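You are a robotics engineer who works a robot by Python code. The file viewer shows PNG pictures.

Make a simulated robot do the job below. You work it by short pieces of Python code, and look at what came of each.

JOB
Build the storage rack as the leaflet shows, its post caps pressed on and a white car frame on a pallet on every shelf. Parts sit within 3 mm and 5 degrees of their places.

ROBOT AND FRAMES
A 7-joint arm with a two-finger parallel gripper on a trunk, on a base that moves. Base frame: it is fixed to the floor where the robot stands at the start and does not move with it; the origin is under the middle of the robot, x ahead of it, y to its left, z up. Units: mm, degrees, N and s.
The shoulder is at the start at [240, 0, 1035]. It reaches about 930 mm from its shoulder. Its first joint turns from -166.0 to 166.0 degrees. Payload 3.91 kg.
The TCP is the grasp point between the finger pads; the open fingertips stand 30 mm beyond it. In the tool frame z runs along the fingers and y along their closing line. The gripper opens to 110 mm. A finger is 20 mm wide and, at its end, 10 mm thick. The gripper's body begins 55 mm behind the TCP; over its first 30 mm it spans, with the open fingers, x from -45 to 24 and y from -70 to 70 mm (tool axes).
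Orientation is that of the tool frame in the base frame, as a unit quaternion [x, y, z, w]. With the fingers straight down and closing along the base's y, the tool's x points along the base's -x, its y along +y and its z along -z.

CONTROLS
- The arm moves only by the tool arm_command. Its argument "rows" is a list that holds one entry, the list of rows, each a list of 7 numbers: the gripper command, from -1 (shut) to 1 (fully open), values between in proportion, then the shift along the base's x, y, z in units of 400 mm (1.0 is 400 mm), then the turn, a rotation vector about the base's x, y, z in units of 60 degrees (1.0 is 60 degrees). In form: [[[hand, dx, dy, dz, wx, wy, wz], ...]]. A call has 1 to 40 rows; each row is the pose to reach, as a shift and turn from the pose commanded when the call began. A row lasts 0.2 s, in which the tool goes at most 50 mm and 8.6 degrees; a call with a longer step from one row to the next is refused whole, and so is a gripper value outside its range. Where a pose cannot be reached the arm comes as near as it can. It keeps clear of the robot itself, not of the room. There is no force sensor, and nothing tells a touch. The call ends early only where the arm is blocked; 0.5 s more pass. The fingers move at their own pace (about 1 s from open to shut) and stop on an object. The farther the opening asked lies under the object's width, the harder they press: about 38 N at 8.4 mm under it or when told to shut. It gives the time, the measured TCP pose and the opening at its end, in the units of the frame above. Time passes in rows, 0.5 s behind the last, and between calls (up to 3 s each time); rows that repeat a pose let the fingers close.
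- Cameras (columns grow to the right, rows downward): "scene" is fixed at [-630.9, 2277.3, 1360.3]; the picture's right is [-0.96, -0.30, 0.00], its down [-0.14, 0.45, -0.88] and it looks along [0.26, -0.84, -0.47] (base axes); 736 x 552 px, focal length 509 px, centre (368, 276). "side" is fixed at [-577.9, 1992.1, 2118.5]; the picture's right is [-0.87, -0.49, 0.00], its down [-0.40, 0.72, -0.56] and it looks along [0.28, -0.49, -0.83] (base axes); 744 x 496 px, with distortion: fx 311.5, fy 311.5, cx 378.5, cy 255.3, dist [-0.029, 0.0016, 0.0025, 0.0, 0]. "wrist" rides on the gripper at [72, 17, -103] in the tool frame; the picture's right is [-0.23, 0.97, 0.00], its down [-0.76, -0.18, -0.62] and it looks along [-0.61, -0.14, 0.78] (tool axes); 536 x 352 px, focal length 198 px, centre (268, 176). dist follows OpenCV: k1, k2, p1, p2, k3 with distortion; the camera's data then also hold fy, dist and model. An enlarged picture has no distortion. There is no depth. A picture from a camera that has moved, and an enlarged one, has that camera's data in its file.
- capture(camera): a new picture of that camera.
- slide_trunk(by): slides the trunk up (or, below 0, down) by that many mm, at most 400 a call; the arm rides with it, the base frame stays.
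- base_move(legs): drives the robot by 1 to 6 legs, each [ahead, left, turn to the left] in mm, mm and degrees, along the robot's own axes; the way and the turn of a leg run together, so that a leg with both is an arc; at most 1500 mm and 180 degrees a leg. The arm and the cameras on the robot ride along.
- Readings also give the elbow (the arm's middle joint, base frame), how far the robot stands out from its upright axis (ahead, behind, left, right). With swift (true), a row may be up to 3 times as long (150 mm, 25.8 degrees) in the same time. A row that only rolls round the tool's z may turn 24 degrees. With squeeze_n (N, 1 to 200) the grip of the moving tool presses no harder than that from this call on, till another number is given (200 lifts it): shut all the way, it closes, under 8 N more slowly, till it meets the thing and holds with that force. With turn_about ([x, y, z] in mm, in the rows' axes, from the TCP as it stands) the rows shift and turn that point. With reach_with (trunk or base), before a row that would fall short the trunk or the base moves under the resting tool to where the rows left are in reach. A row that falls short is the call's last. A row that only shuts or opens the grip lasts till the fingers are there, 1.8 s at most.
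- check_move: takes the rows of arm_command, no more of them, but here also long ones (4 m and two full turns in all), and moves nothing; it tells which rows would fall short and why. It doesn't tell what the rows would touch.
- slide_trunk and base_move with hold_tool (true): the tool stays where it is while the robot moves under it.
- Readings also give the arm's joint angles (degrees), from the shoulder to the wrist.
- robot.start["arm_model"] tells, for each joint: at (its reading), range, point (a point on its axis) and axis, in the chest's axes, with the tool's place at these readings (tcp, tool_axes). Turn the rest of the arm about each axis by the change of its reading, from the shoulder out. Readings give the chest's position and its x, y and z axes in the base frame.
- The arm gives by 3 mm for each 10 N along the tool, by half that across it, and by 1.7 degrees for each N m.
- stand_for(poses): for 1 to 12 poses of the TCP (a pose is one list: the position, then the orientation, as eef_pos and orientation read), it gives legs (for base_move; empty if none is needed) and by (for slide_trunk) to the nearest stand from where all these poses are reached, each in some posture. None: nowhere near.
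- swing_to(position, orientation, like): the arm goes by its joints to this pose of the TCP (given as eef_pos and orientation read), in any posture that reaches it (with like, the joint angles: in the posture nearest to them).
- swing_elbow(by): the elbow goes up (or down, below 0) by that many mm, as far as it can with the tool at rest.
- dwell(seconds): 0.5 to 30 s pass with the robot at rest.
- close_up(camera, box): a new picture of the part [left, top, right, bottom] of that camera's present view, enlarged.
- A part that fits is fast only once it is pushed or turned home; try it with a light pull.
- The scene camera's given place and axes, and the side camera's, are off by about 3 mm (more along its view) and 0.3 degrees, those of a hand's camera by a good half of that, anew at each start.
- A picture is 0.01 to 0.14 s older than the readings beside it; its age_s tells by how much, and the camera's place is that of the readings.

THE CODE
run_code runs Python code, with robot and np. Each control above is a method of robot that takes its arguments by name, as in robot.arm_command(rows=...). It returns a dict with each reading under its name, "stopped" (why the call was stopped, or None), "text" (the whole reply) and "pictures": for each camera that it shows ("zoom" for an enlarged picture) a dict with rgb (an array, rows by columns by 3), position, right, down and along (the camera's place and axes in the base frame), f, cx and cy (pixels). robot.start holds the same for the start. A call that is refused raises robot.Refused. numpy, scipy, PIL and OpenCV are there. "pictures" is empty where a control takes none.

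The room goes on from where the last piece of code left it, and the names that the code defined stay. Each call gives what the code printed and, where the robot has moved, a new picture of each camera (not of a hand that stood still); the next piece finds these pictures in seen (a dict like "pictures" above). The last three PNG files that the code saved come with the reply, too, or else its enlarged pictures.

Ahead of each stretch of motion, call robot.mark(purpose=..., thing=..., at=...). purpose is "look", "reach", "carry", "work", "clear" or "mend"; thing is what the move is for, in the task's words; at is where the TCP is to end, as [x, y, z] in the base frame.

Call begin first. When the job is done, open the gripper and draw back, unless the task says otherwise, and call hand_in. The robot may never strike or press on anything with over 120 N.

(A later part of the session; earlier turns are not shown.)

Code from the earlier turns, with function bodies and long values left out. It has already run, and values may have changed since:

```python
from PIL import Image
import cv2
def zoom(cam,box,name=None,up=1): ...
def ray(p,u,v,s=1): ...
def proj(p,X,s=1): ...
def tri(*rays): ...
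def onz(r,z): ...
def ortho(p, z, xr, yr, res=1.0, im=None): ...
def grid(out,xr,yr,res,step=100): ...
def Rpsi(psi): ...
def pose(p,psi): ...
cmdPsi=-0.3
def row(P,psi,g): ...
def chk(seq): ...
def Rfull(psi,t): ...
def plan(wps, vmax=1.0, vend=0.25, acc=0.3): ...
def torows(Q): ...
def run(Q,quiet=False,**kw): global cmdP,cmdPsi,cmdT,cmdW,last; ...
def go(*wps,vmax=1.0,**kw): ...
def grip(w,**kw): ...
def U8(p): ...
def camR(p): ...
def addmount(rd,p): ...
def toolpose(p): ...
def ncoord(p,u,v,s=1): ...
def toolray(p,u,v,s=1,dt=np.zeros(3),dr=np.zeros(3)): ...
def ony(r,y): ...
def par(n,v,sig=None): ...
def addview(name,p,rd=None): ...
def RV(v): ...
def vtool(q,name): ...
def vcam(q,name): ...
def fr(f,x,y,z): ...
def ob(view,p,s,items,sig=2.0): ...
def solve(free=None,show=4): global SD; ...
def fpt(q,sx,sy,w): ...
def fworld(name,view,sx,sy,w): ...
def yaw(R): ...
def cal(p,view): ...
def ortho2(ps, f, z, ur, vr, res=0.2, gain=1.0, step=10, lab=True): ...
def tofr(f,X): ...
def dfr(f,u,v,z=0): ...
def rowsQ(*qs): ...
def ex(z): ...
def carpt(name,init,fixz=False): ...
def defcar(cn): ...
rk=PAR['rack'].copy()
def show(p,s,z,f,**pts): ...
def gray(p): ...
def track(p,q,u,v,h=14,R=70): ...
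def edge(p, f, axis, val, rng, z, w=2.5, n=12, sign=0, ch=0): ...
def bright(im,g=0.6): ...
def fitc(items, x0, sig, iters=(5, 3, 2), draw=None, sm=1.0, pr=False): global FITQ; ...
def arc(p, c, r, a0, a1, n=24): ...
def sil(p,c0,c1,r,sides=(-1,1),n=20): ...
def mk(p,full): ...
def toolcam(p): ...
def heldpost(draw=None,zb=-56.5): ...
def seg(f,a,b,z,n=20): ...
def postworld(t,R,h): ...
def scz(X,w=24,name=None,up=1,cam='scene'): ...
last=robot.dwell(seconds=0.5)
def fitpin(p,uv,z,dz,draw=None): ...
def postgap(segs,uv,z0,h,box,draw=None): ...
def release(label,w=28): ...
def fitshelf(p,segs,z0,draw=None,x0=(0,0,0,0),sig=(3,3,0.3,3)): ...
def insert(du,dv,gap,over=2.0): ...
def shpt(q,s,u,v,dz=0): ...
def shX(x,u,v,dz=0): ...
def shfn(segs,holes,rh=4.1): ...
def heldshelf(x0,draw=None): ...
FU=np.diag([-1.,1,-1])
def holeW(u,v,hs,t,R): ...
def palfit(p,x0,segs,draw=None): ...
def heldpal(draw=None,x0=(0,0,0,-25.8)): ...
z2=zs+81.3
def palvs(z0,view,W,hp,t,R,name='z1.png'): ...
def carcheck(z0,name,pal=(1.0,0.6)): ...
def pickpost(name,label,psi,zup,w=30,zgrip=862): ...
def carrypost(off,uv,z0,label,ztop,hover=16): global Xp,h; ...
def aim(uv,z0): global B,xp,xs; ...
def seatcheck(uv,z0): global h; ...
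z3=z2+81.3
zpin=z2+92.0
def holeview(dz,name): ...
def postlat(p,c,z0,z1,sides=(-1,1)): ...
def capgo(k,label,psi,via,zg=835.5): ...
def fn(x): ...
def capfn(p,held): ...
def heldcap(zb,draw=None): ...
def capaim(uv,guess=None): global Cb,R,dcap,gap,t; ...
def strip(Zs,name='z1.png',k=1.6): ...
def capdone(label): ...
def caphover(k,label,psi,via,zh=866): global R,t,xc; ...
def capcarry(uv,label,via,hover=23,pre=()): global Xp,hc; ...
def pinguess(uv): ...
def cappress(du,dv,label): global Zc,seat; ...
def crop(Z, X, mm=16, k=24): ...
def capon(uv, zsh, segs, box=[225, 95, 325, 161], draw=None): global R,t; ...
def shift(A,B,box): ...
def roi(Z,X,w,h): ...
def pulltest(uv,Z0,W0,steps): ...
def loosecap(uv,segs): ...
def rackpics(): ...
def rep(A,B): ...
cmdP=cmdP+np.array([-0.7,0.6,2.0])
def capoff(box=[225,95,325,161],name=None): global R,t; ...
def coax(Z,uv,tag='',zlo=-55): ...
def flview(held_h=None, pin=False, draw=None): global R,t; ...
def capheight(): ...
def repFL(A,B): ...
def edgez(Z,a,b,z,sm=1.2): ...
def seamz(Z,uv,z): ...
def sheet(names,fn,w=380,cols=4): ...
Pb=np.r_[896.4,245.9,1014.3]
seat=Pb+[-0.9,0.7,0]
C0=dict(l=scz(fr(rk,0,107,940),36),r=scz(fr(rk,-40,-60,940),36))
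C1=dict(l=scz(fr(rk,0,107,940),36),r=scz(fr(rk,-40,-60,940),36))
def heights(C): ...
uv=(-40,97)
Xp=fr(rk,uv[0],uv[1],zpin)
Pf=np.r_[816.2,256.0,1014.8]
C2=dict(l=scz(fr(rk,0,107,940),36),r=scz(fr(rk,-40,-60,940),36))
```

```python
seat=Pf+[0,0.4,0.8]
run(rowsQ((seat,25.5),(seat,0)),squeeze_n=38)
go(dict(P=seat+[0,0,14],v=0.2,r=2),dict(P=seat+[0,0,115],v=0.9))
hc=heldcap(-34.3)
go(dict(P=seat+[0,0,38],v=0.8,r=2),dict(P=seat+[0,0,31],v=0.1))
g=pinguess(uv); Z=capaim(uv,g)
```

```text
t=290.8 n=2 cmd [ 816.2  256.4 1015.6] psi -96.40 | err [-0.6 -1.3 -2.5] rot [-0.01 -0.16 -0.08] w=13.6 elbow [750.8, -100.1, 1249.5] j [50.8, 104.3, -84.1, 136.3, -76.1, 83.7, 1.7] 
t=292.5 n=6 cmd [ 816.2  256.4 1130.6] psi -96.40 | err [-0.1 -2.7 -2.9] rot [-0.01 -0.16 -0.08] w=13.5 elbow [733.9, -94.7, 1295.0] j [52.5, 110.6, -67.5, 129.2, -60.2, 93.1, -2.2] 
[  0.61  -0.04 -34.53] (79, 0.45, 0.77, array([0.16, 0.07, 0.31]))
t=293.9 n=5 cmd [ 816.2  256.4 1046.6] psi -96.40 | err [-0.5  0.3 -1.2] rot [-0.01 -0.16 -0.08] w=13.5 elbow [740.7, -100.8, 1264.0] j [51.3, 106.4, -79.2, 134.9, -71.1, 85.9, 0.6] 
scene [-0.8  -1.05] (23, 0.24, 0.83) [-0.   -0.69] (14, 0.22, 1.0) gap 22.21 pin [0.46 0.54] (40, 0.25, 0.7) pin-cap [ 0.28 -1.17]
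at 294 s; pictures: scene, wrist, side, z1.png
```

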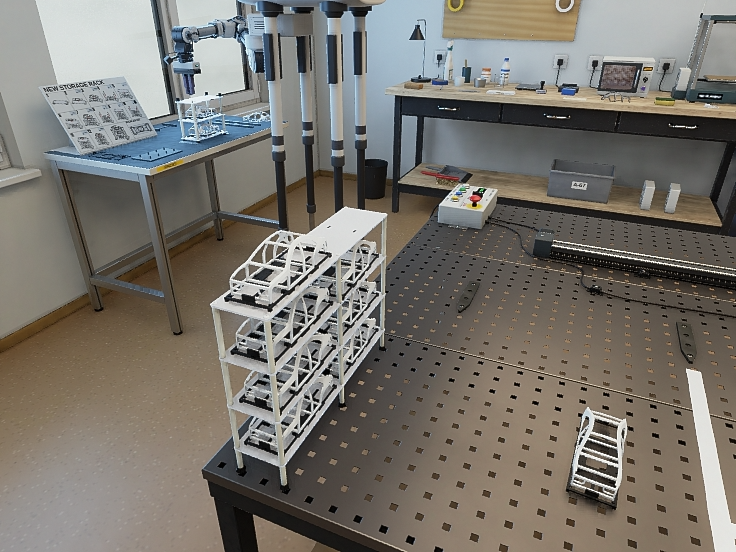

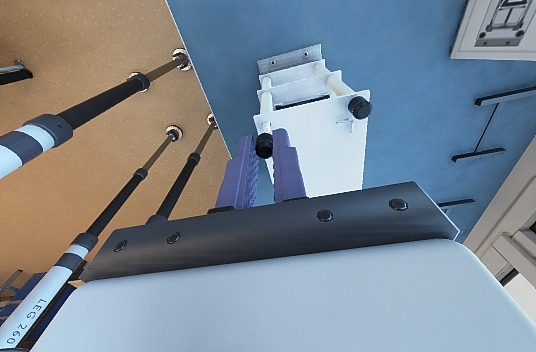

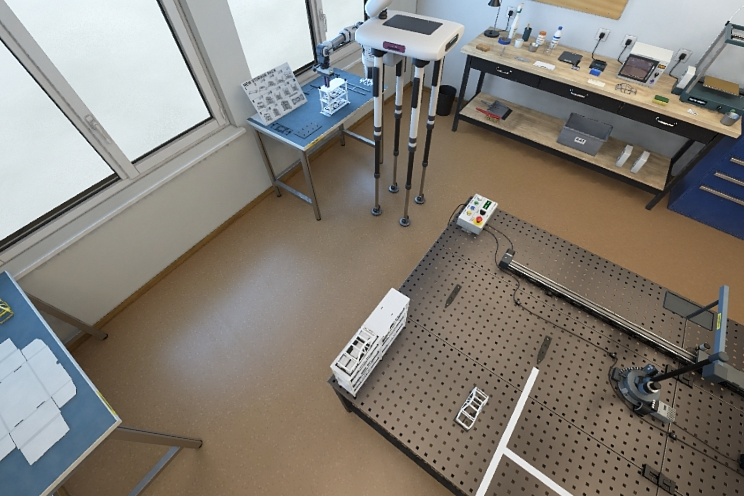

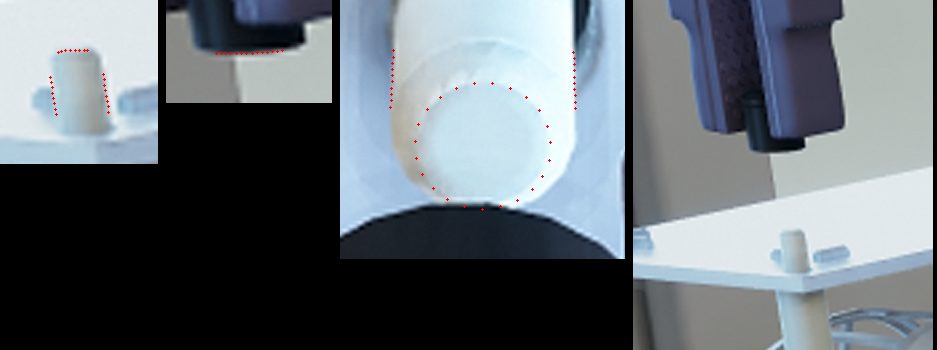

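```python
P1=cmdP+dfr(rk,0.25,-0.9); seat=np.r_[P1[:2],z3-hc[2]+2.0]; print(seat)
go(dict(P=P1+[0,0,-14],v=0.25,r=2),dict(P=seat+[0,0,1.5],v=0.09))
o1=flview(1.0); print('n: post-cap',o1['postn']-o1['capn'])
robot.mark(purpose='work',thing='third post cap',at=[float(Xp[0]),float(Xp[1]),float(z3-hc[2])])
run(rowsQ(*[(seat+[0,0,-z],0) for z in (3,7,10,11.5,11.5)]))
h1=heldcap(hc[2]+0.5); dzs=hc[2]-h1[2]; seat=seat+[0,0,dzs]; hc=h1
o2=flview(0.0); print('n: post-cap',o2['postn']-o2['capn']); Zc=[scz(Xp+[0,0,-5],20)]
run(rowsQ((seat+[0,0,-4],0),(seat+[0,0,0],0)))
o3=flview(0.0); print('n: post-cap',o3['postn']-o3['capn']); Zc.append(scz(Xp+[0,0,-5],20)); strip(Zc,k=2.2)
```

```text
[ 816.35  255.48 1014.44]
t=295.3 n=5 cmd [ 816.35  255.48 1015.94] psi -96.40 | err [-1.15 -1.68 -1.74] rot [-0.01 -0.16 -0.08] w=13.5 elbow [749.8, -96.7, 1254.0] j [51.0, 104.7, -84.1, 136.3, -75.8, 83.4, 1.5] 
[ 0.4  -0.26 -0.02  0.  ] (35, 0.2, 0.97, array([0.19, 0.07, 0.13, 0.01]))
{'cap': array([-40.33,  96.35]), 'capn': np.float64(0.17), 'postn': np.float64(0.15), 'lean': np.float64(-0.06), 'r': np.float64(6.52), 'n': array([-0.94,  0.35,  0.  ])}
n: post-cap -0.013243158669153016
t=296.4 n=5 cmd [ 816.35  255.48 1002.94] psi -96.40 | err [-1.25 -0.68  8.66] rot [ 0.13 -0.49 -0.08] w=13.7 elbow [748.2, -100.3, 1248.2] j [51.0, 104.4, -84.7, 136.4, -76.6, 83.0, 1.4] 
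[  0.83  -0.13 -33.54] (72, 0.33, 0.85, array([0.17, 0.06, 0.32]))
[-0.13  0.25 -0.55 -0.  ] (35, 0.23, 1.0, array([0.2 , 0.07, 0.14, 0.01]))
{'cap': array([-41.  ,  96.28]), 'capn': np.float64(0.82), 'postn': np.float64(0.78), 'lean': np.float64(0.15), 'r': np.float64(6.5), 'n': array([-0.94,  0.33,  0.  ])}
n: post-cap -0.03242238929501884
t=297.2 n=2 cmd [ 816.35  255.48 1013.45] psi -96.40 | err [-0.75 -2.28 -2.55] rot [-0.01 -0.16 -0.08] w=13.5 elbow [744.2, -99.7, 1249.9] j [51.1, 104.6, -84.5, 136.4, -76.1, 83.2, 1.3] 
[ 0.73  0.51 -0.01 -0.  ] (23, 0.24, 0.83, array([0.34, 0.16, 0.27, 0.01]))
{'cap': array([-40.52,  94.08]), 'capn': np.float64(-0.23), 'postn': np.float64(-0.16), 'lean': np.float64(-0.58), 'r': np.float64(6.38), 'n': array([-0.93,  0.36,  0.  ])}
n: post-cap 0.0647924228573197
at 297 s; pictures: scene, wrist, side, z1.png
```

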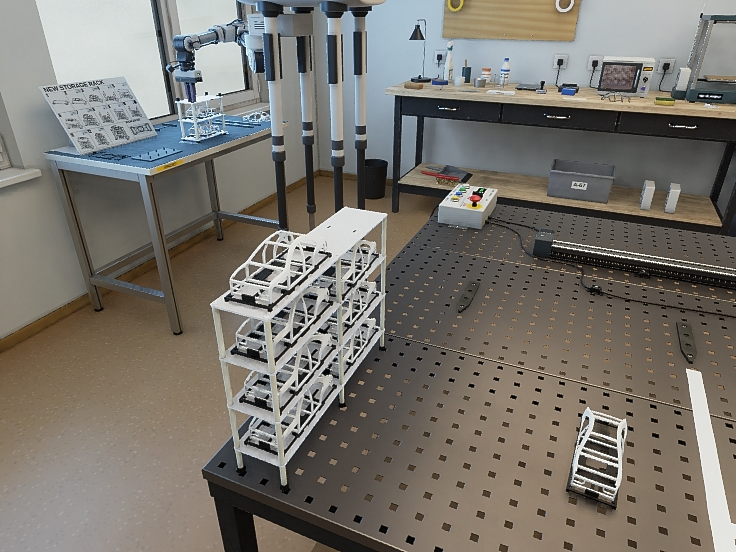

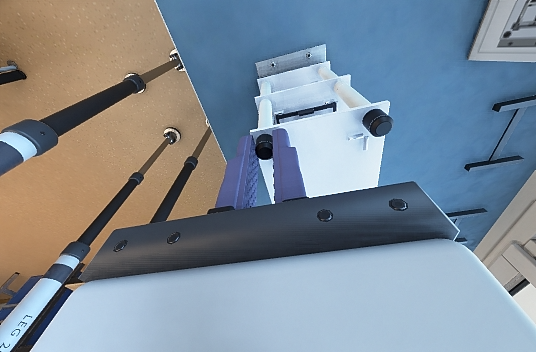

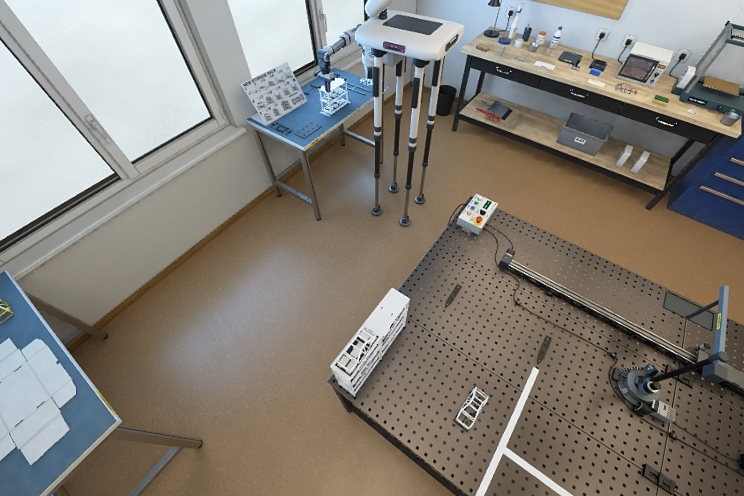

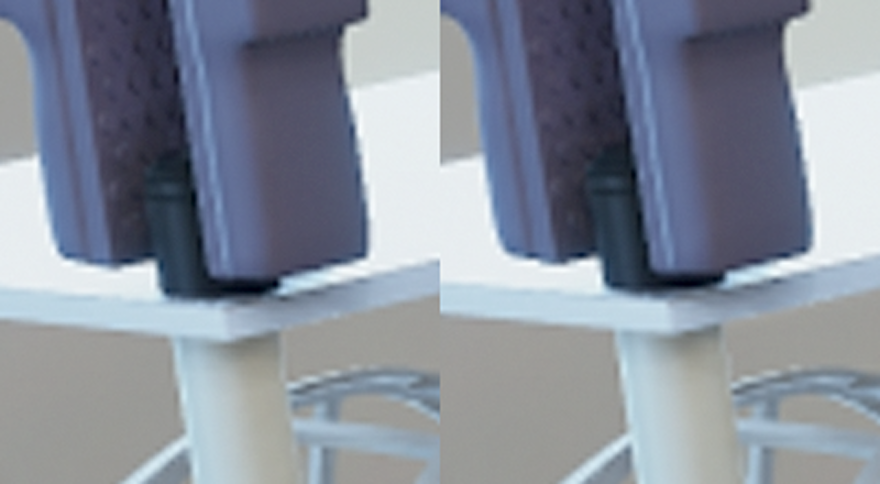

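```python
Z0=scz(Xp+[0,0,-5],20); W0=zoom('wrist',[225,95,325,161])
pulltest(uv,Z0,W0,[1.8,2.8])
```

```text
t=297.7 n=1 cmd [ 816.35  255.48 1015.25] psi -96.40 | err [-0.95 -2.28 -1.95] rot [-0.01 -0.16 -0.08] w=13.5 elbow [751.4, -103.6, 1252.4] j [51.1, 104.7, -84.1, 136.3, -75.8, 83.4, 1.3] 
dz 1.8 finger rise 2.12 shelf rise 0.34 wrist px [-0.42 -4.8 ]
at 298 s; pictures: scene, wrist, side, z1.png
```

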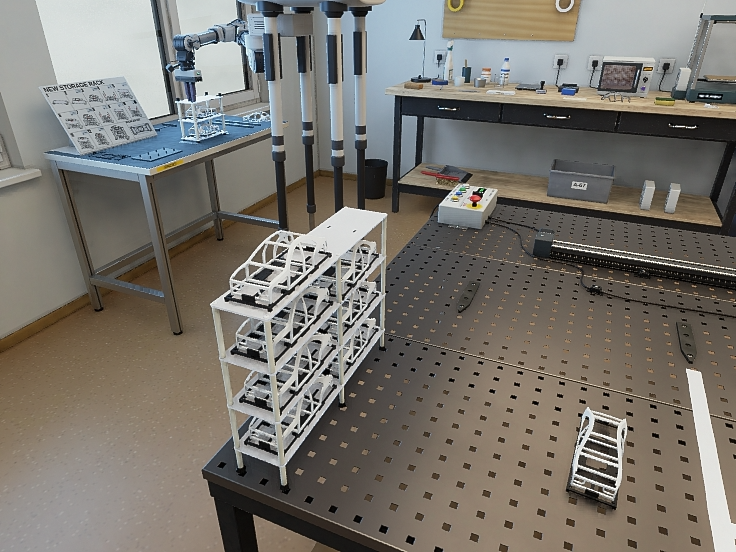

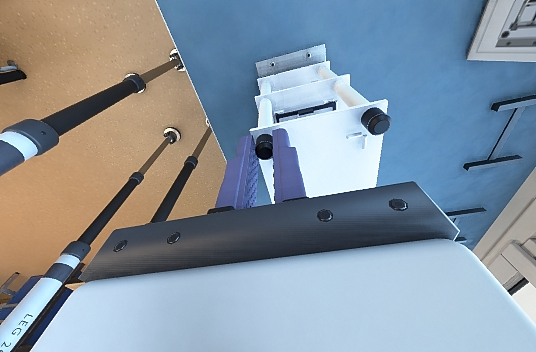

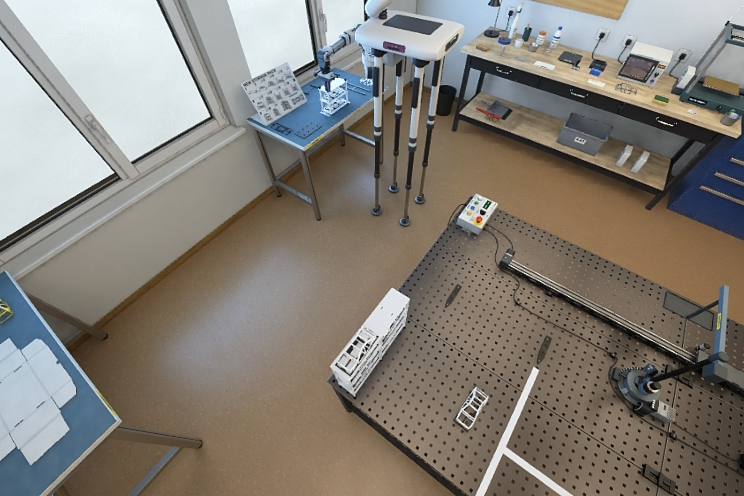

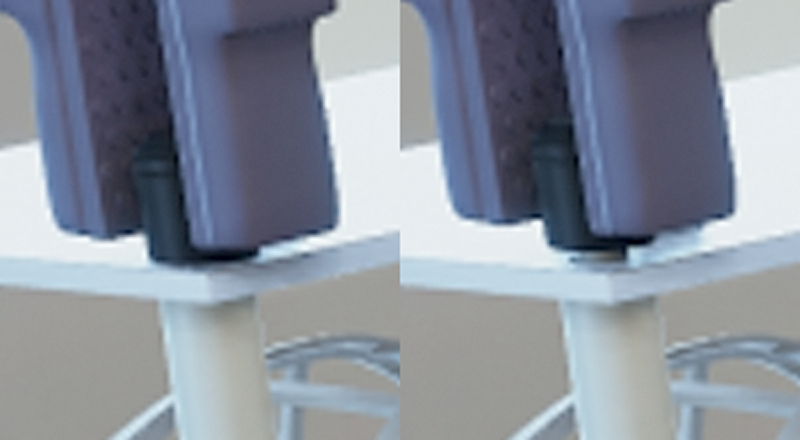

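```python
robot.mark(purpose='mend',thing='third post cap',at=[float(Xp[0]),float(Xp[1]),float(z3-hc[2])])
def capvec(ps): return (Rpsi(ps).as_matrix()@FU@np.r_[hc[:2],0])
ctr=seat+capvec(cmdPsi)
ps_=np.r_[np.linspace(-96.4,-256.4,17)]
Q2=np.array([np.r_[ctr-capvec(p)+[0,0,-7],p,0,0,0,0] for p in ps_])
print(robot.check_move(rows=[torows(Q2)])['text'])
go(dict(P=seat+[0,0,20],v=0.25))
Q1=plan([dict(P=seat+[0,0,14],v=0.15,r=1),dict(P=seat+[0,0,-7],v=0.1)])
run(np.vstack([Q1,Q2[1:]]))
h1=heldcap(hc[2]+1); dzs=hc[2]-h1[2]; hc=h1; seat=cmdP+[0,0,7+dzs]
run(rowsQ((seat+[0,0,-3],0),(seat,0),(seat+[0,0,1.5],0),(seat+[0,0,2.5],0)))
C3=dict(l=scz(fr(rk,0,107,940),36),r=scz(fr(rk,-40,-60,940),36)); heights(C3)
Image.fromarray(cv2.resize(U8(C3['l'])[20:480,180:600],None,fx=1.8,fy=1.8,interpolation=cv2.INTER_CUBIC)).save('z1.png')
```

```text
every row is in reach
t=298.5 n=2 cmd [ 816.35  255.48 1033.45] psi -96.40 | err [ 1.55 -1.58 -1.45] rot [-0.01 -0.16 -0.08] w=13.5 elbow [744.2, -100.0, 1261.3] j [51.5, 105.8, -81.1, 135.4, -72.9, 84.8, 0.6] 
t=303.3 n=22 cmd [ 816.2   253.83 1006.45] psi -256.40 | err [-1.   -1.83  3.95] rot [ 0.27 -0.21  0.37] w=13.6 elbow [740.5, -96.4, 1284.8] j [51.8, 110.2, -86.9, 136.4, -73.8, 77.2, 159.1] 
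[  0.31  -0.02 -32.28] (80, 0.44, 0.71, array([0.15, 0.06, 0.27]))
t=304.4 n=4 cmd [ 816.2   253.83 1014.68] psi -256.40 | err [-0.2  -2.73 -2.08] rot [ 0.09 -0.07  0.37] w=13.6 elbow [739.4, -95.0, 1285.6] j [51.9, 110.5, -86.5, 136.2, -73.1, 77.6, 159.0] 
top shelf: BL -0.74 FL 1.07 -0.89 FR 0.06 | seams BL 2.65 FL 0.8 FR -1.7
at 305 s; pictures: scene, wrist, side, z1.png
```

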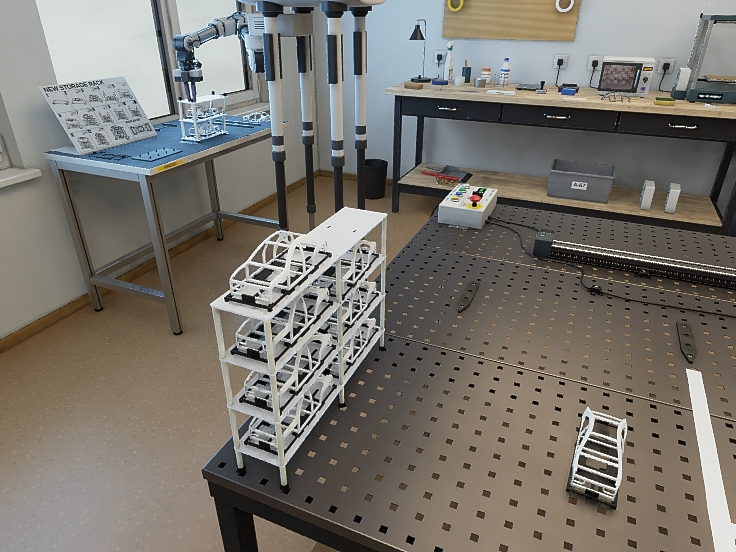

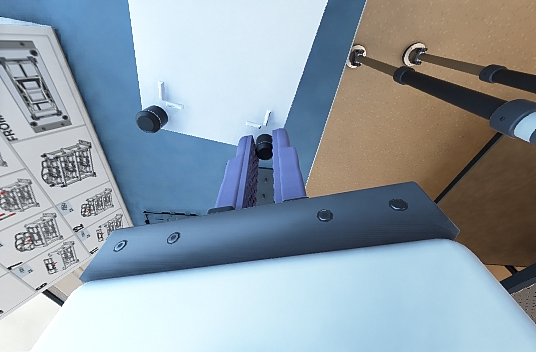

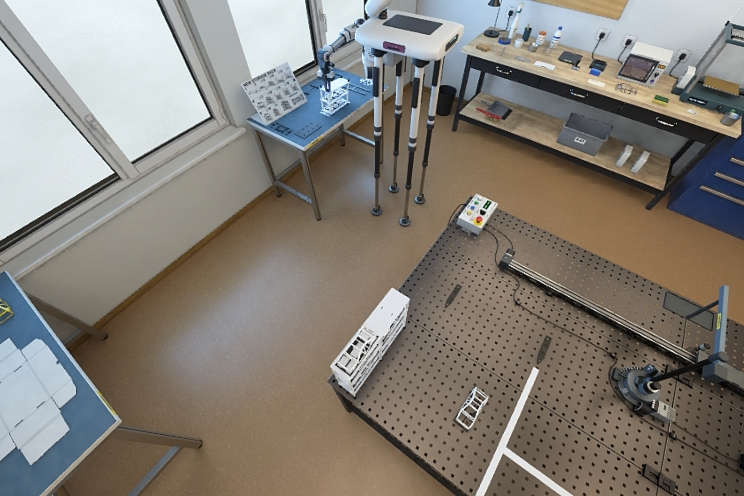

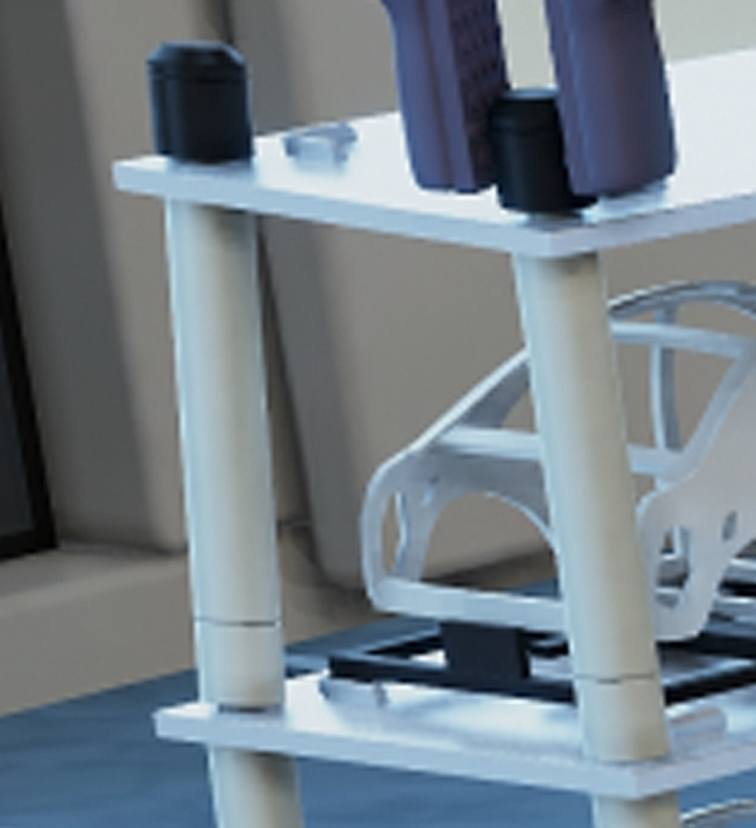

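```python
Zw=scz(fr(rk,0,0,900),62,'z1.png',2)
Zs_=scz(fr(rk,0,0,900),45,'z2.png',2,cam='side')
W=zoom('wrist',[100,0,340,170],'z3.png',2)
```

```text
at 305 s; pictures: z1.png, z2.png, z3.png
```

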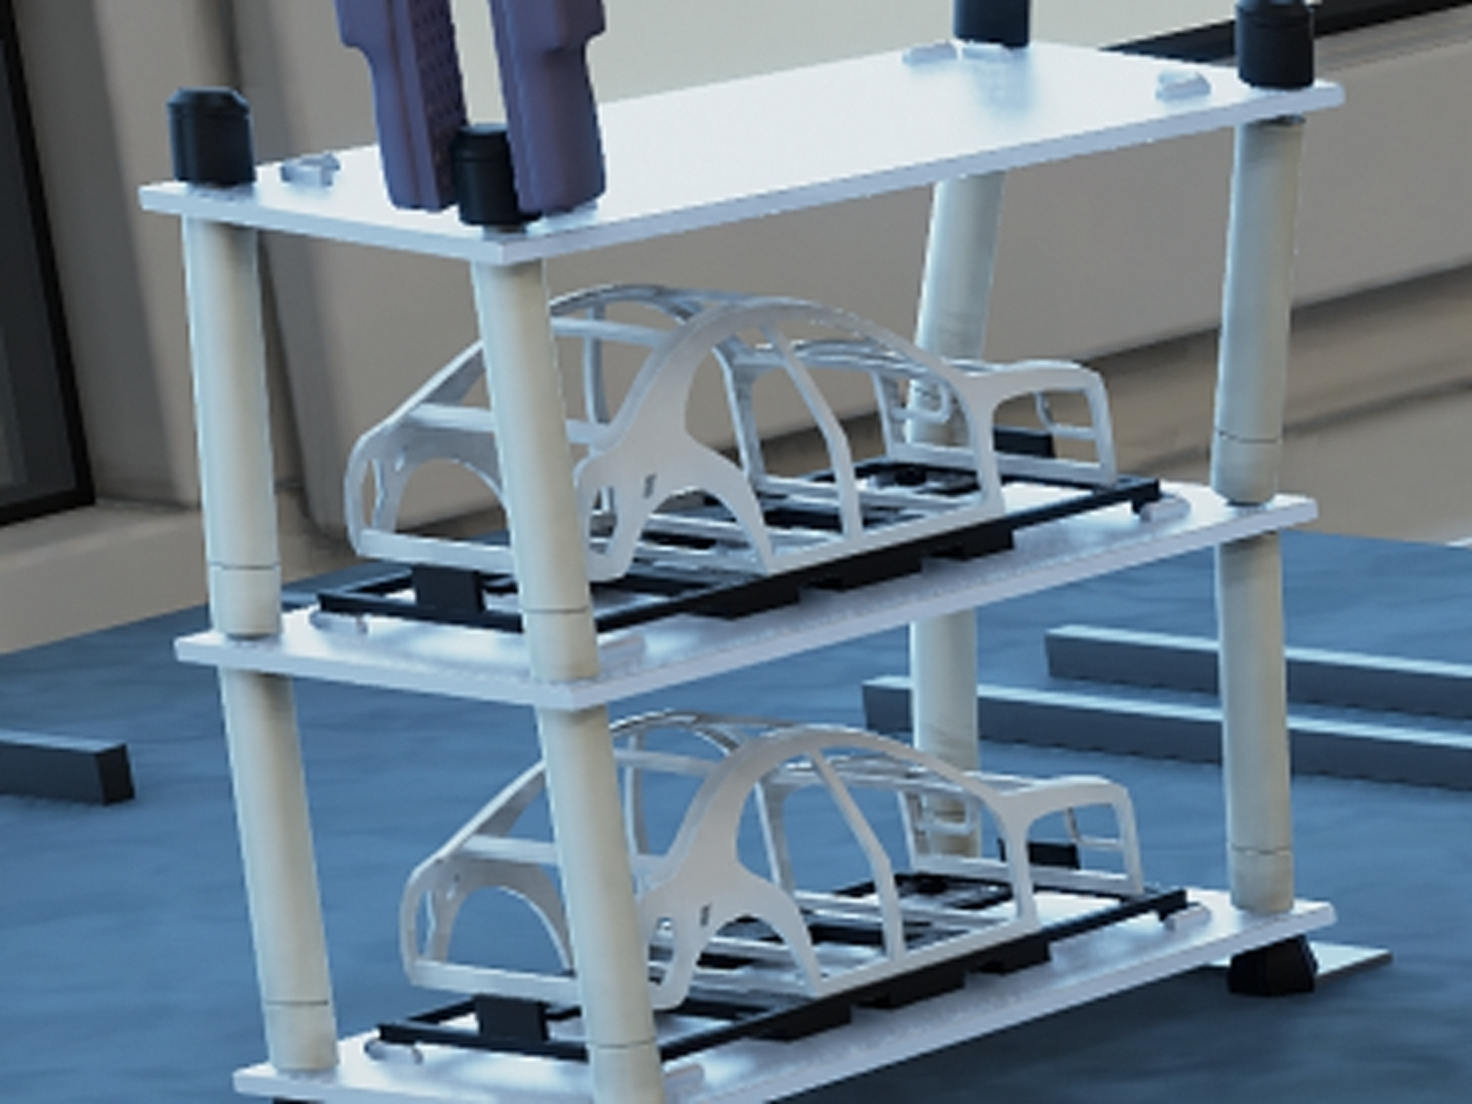

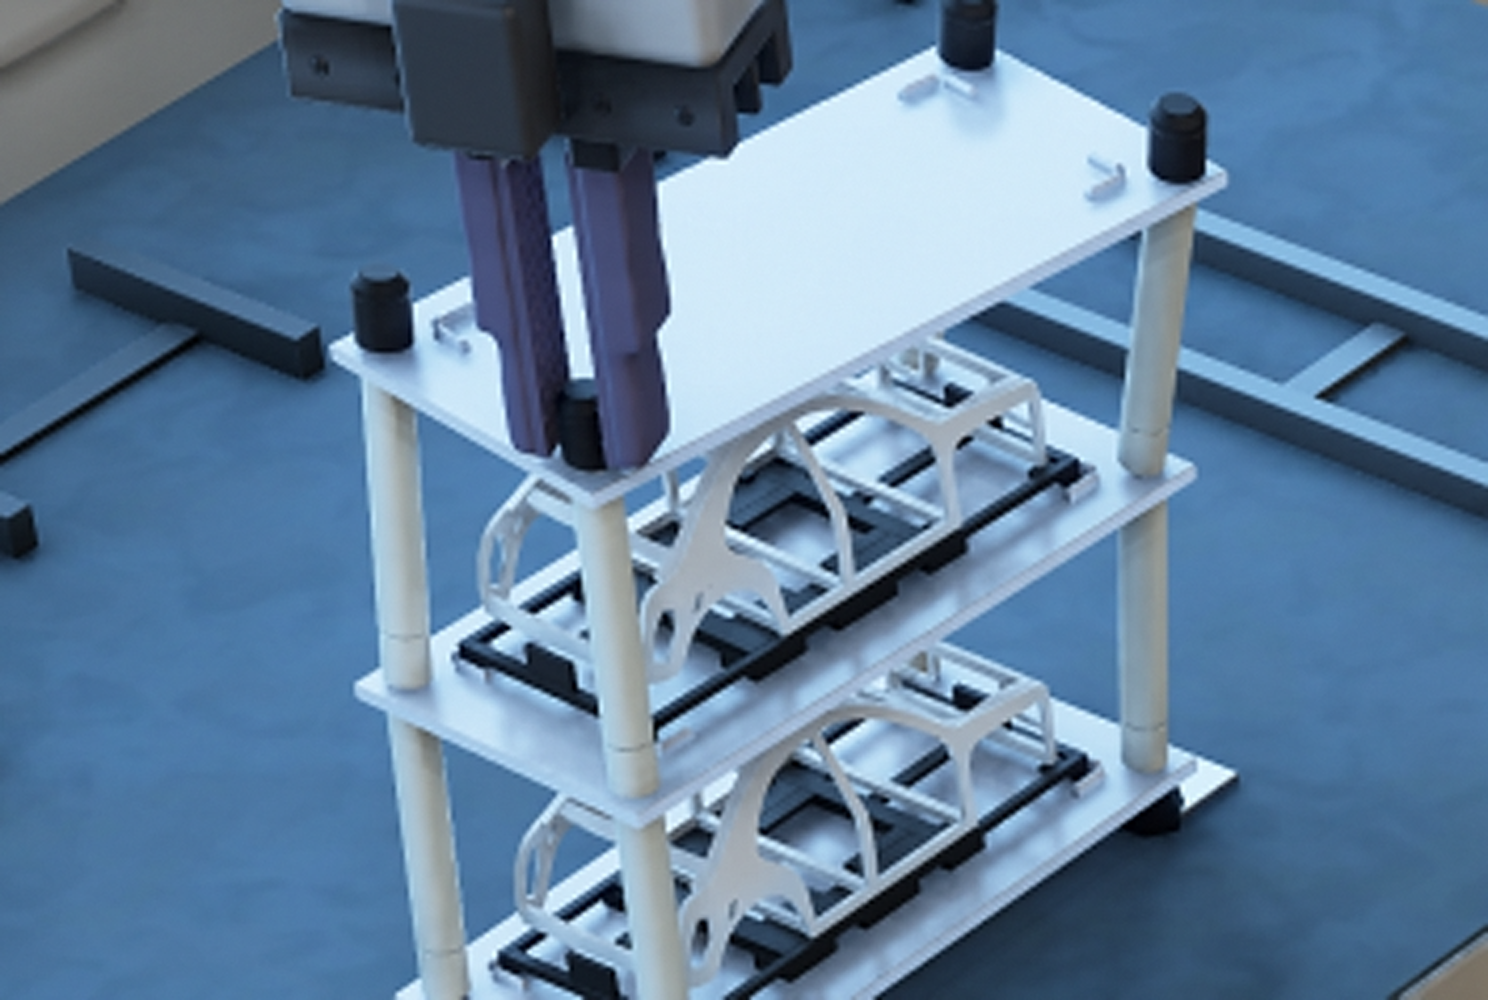

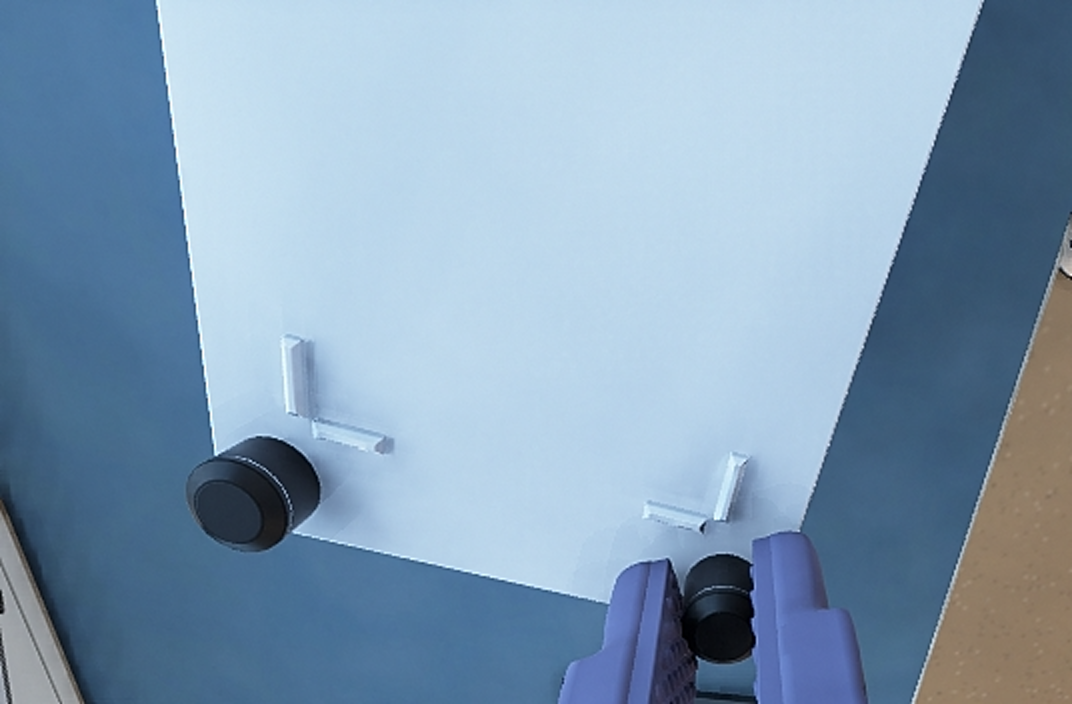

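```python
Wt=zoom('wrist',[100,0,340,170]); addview('tmp',Wt,last); pt=cal(Wt,'tmp')
def shelfpose(p,segs,z0,x0,draw=None,iters=(14,8,4,2),sig=(5,5,3,0.5)):
    def fn(x):
        f=np.r_[fr(rk,x[0],x[1],0)[:2],rk[2]+x[2]]; return [seg(f,s[0],s[1],z0+x[3]+(s[2] if len(s)>2 else 0)) for s in segs]
    return fitc([(p,fn)],x0,sig,iters=iters,draw=draw,pr=True)
def about(a,u0=-40,v0=97):
    c,s=np.cos(np.radians(a)),np.sin(np.radians(a)); return [u0-(c*u0-s*v0),v0-(s*u0+c*v0),a,0]
xt=shelfpose(pt,[((50,0),(50,90)),((-50,0),(-50,85)),((-18,107.1),(28,107.1))],z3+1,about(-7),'z2.png')
ims=[]
for uv_ in((40,97),(40,-97),(-40,-97)):
    f=np.r_[fr(rk,xt[0],xt[1],0)[:2],rk[2]+xt[2]]; X=fr(f,*uv_,z3); Zk=scz(X,16); ims.append(crop(Zk,X,mm=22,k=11))
Image.fromarray(bright(np.hstack(ims),0.8)).save('z1.png')
Wc=zoom('wrist',[120,90,190,145],'z3.png',1.5)
```

```text
[-13.5   -6.73  -7.95   0.21] (48, 0.23, 1.0, array([0.17, 0.19, 0.19, 0.19]))
at 305 s; pictures: z2.png, z1.png, z3.png
```

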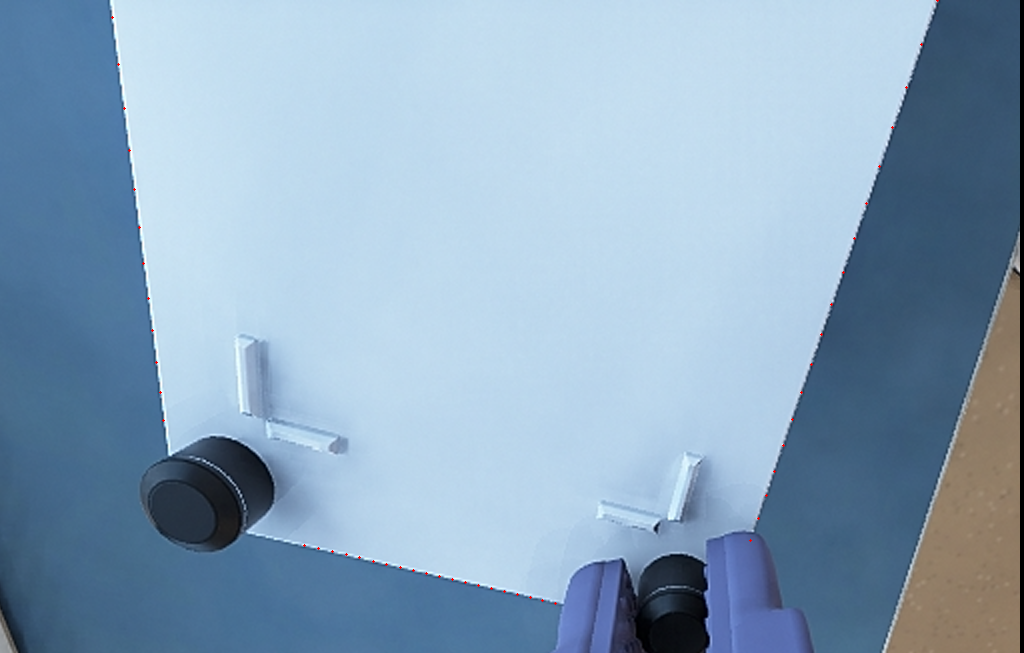

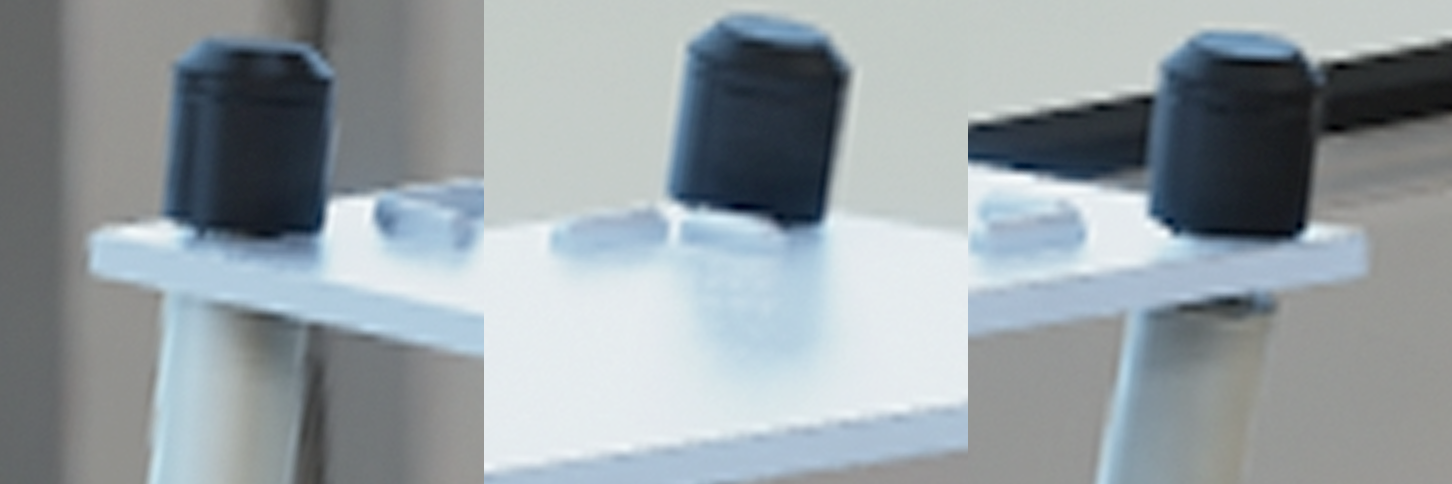

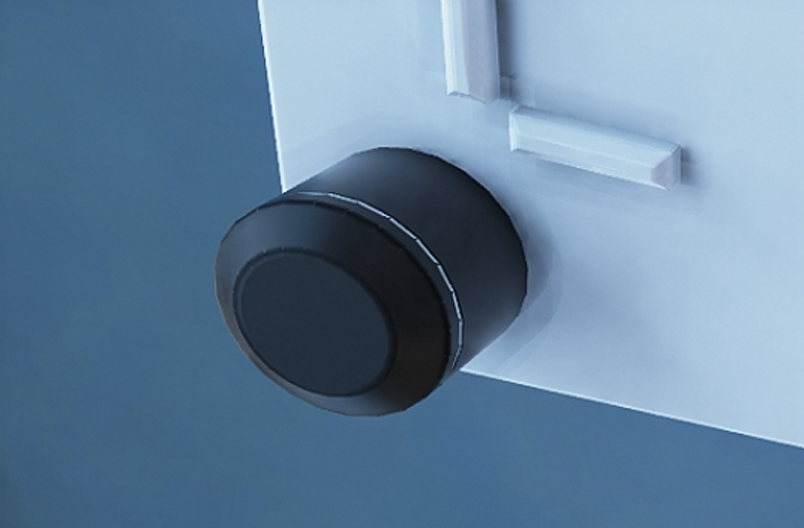

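```python
robot.mark(purpose='mend',thing='storage rack',at=[float(Xp[0]),float(Xp[1]),float(z3-hc[2])])
Q=[np.r_[seat+[0,0,-dz],ps,0,0,0,0] for dz,ps in [(1,-256.4),(4,-256.4),(5.5,-255.4),(5.5,-253.4),(5.5,-251.4),(5.5,-249.4),(5.5,-248.4)]]
run(np.array(Q))
Wt=zoom('wrist',[100,0,340,170]); addview('tmp',Wt,last); pt=cal(Wt,'tmp')
def findshelf(pt,segs,z0,rng=np.arange(-9,2.1,1.0)):
    best=None
    for a in rng:
        import io,contextlib
        with contextlib.redirect_stdout(io.StringIO()): x=shelfpose(pt,segs,z0,about(a),iters=(8,4,2))
        s=FITQ[0]*FITQ[2]
        if best is None or s>best[0]: best=(s,x)
    return shelfpose(pt,segs,z0,best[1],'z2.png',iters=(3,2))
xt=findshelf(pt,[((50,0),(50,90)),((-50,0),(-50,85)),((-18,107.1),(28,107.1))],z3)
Zw=scz(fr(rk,0,0,900),66,'z1.png',1.6)
```

```text
t=306.7 n=7 cmd [ 816.2   253.83 1006.68] psi -248.40 | err [-0.7  -1.93  3.92] rot [ 0.41 -0.    0.16] w=13.5 elbow [741.3, -99.5, 1274.4] j [52.0, 108.9, -86.2, 136.3, -73.9, 78.6, 151.4] 
[-1.34 -1.93 -0.31 -0.05] (49, 0.19, 1.0, array([0.15, 0.16, 0.17, 0.18]))
at 307 s; pictures: scene, wrist, side, z2.png, z1.png
```

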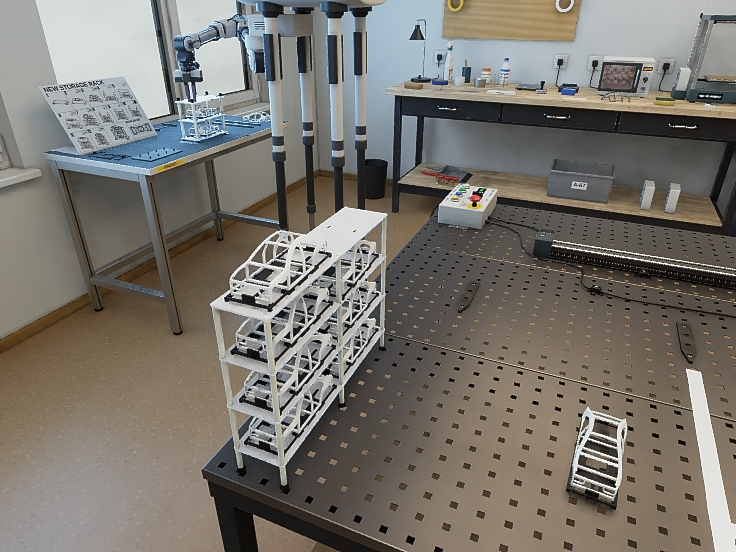

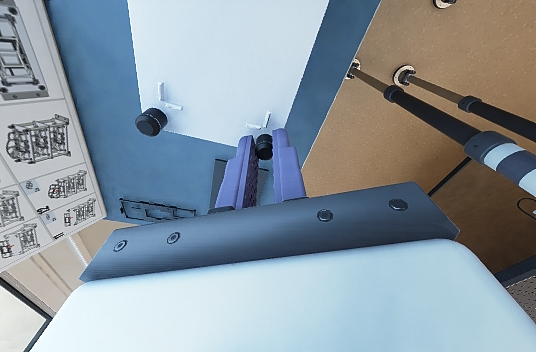

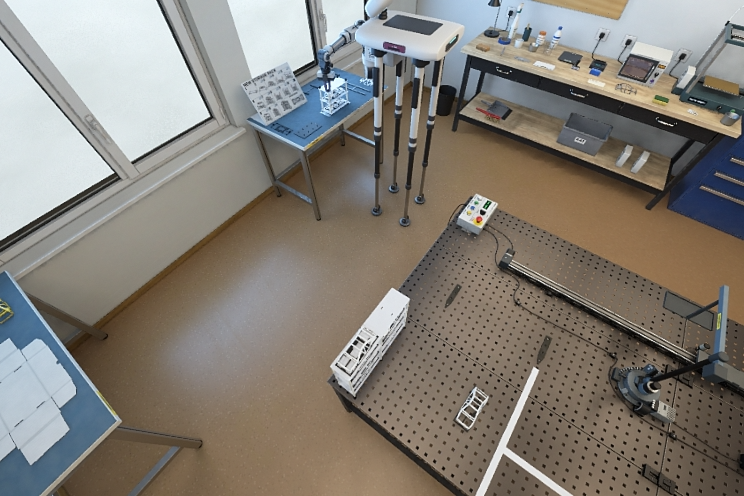

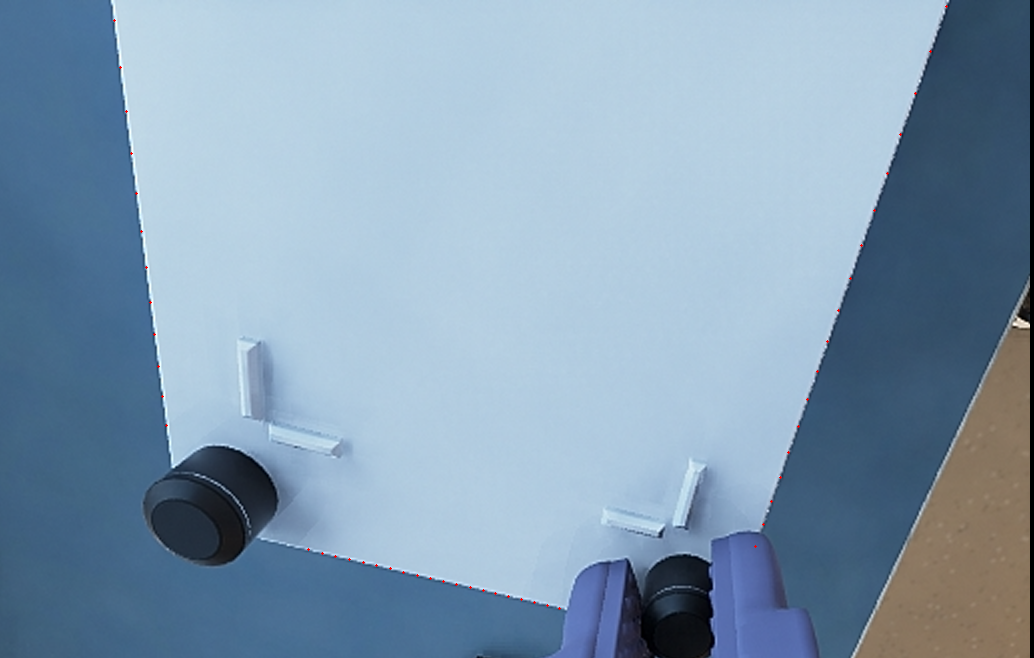

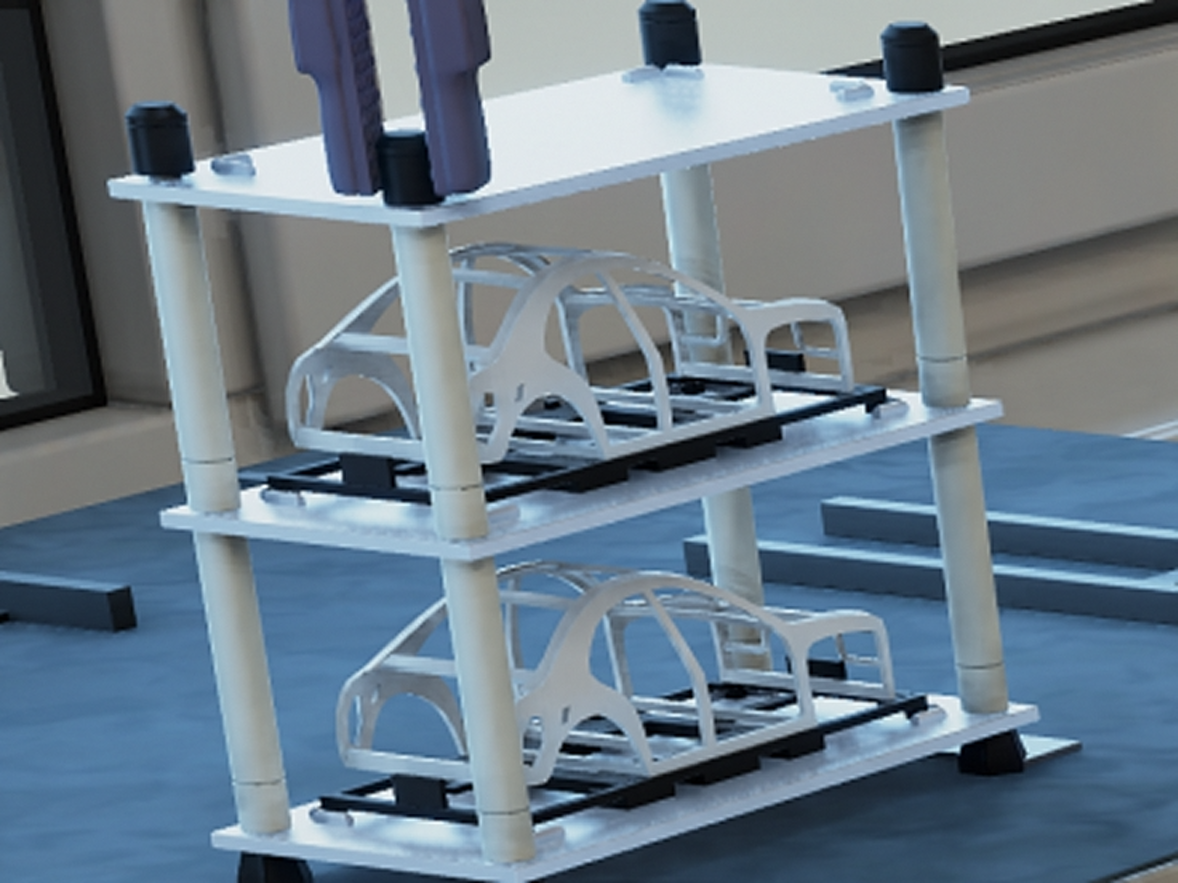

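```python
ims=[]
for uv_ in((40,97),(40,-97),(-40,-97)):
    X=fr(rk,*uv_,z3); Zk=scz(X,16); im=crop(Zk,X+[0,0,4],mm=18,k=14)
    for z in range(-12,22,2):
        y=int((18-(z-4))*14); cv2.line(im,(0,y),(20 if z else 90,y),(255,0,0),1); cv2.putText(im,str(z),(22,y+4),0,0.4,(255,0,0),1)
    ims.append(im)
Image.fromarray(bright(np.hstack(ims),0.8)).save('z1.png')
C3=dict(l=scz(fr(rk,0,107,940),36),r=scz(fr(rk,-40,-60,940),36)); heights(C3)
```

```text
top shelf: BL -0.06 FL -0.36 -0.83 FR -0.76 | seams BL 0.7 FL 0.5 FR 0.6
at 307 s; pictures: z1.png
```

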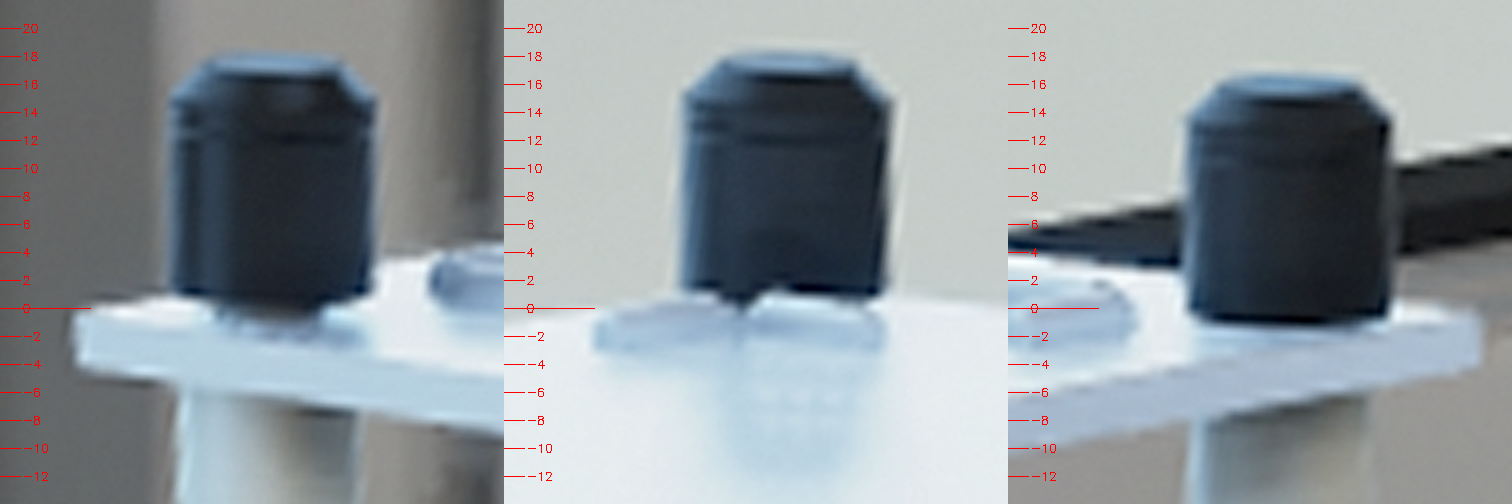

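```python
robot.mark(purpose='mend',thing='third post cap',at=[float(Xp[0]),float(Xp[1]),float(z3-hc[2]+5)])
hov=Xp+dfr(rk,-hc[1],hc[0],21-hc[2])-np.array([-0.6,-1.3,-1.8])
go(dict(P=seat+[0,0,3],v=0.12,r=1),dict(P=seat+[0,0,18],v=0.2,r=3),dict(P=hov+[0,0,6],psi=-96.4,r=0),dict(P=hov,v=0.1))
hc=heldcap(hc[2])
g=pinguess(uv); Z=capaim(uv,g)
C3=dict(l=scz(fr(rk,0,107,940),36),r=scz(fr(rk,-40,-60,940),36)); heights(C3)
```

```text
t=312.5 n=26 cmd [ 816.4   255.64 1043.68] psi -96.40 | err [-0.3  -1.74 -2.28] rot [-0.09 -0.08  0.16] w=13.5 elbow [760.7, -103.0, 1203.7] j [49.4, 96.1, -76.2, 135.2, -76.0, 95.4, 3.2] 
[  0.43  -0.05 -32.31] (79, 0.57, 0.67, array([0.08, 0.05, 0.15]))
scene [-0.29 -0.84] (24, 0.28, 0.83) [ 0.   -0.02] (14, 0.16, 1.0) gap 21.17 pin [0.01 0.08] (42, 0.33, 0.74) pin-cap [-0.35  0.13]
top shelf: BL -0.34 FL -0.32 -0.46 FR -0.57 | seams BL 0.6 FL 0.55 FR 0.5
at 312 s; pictures: scene, wrist, side, z1.png
```

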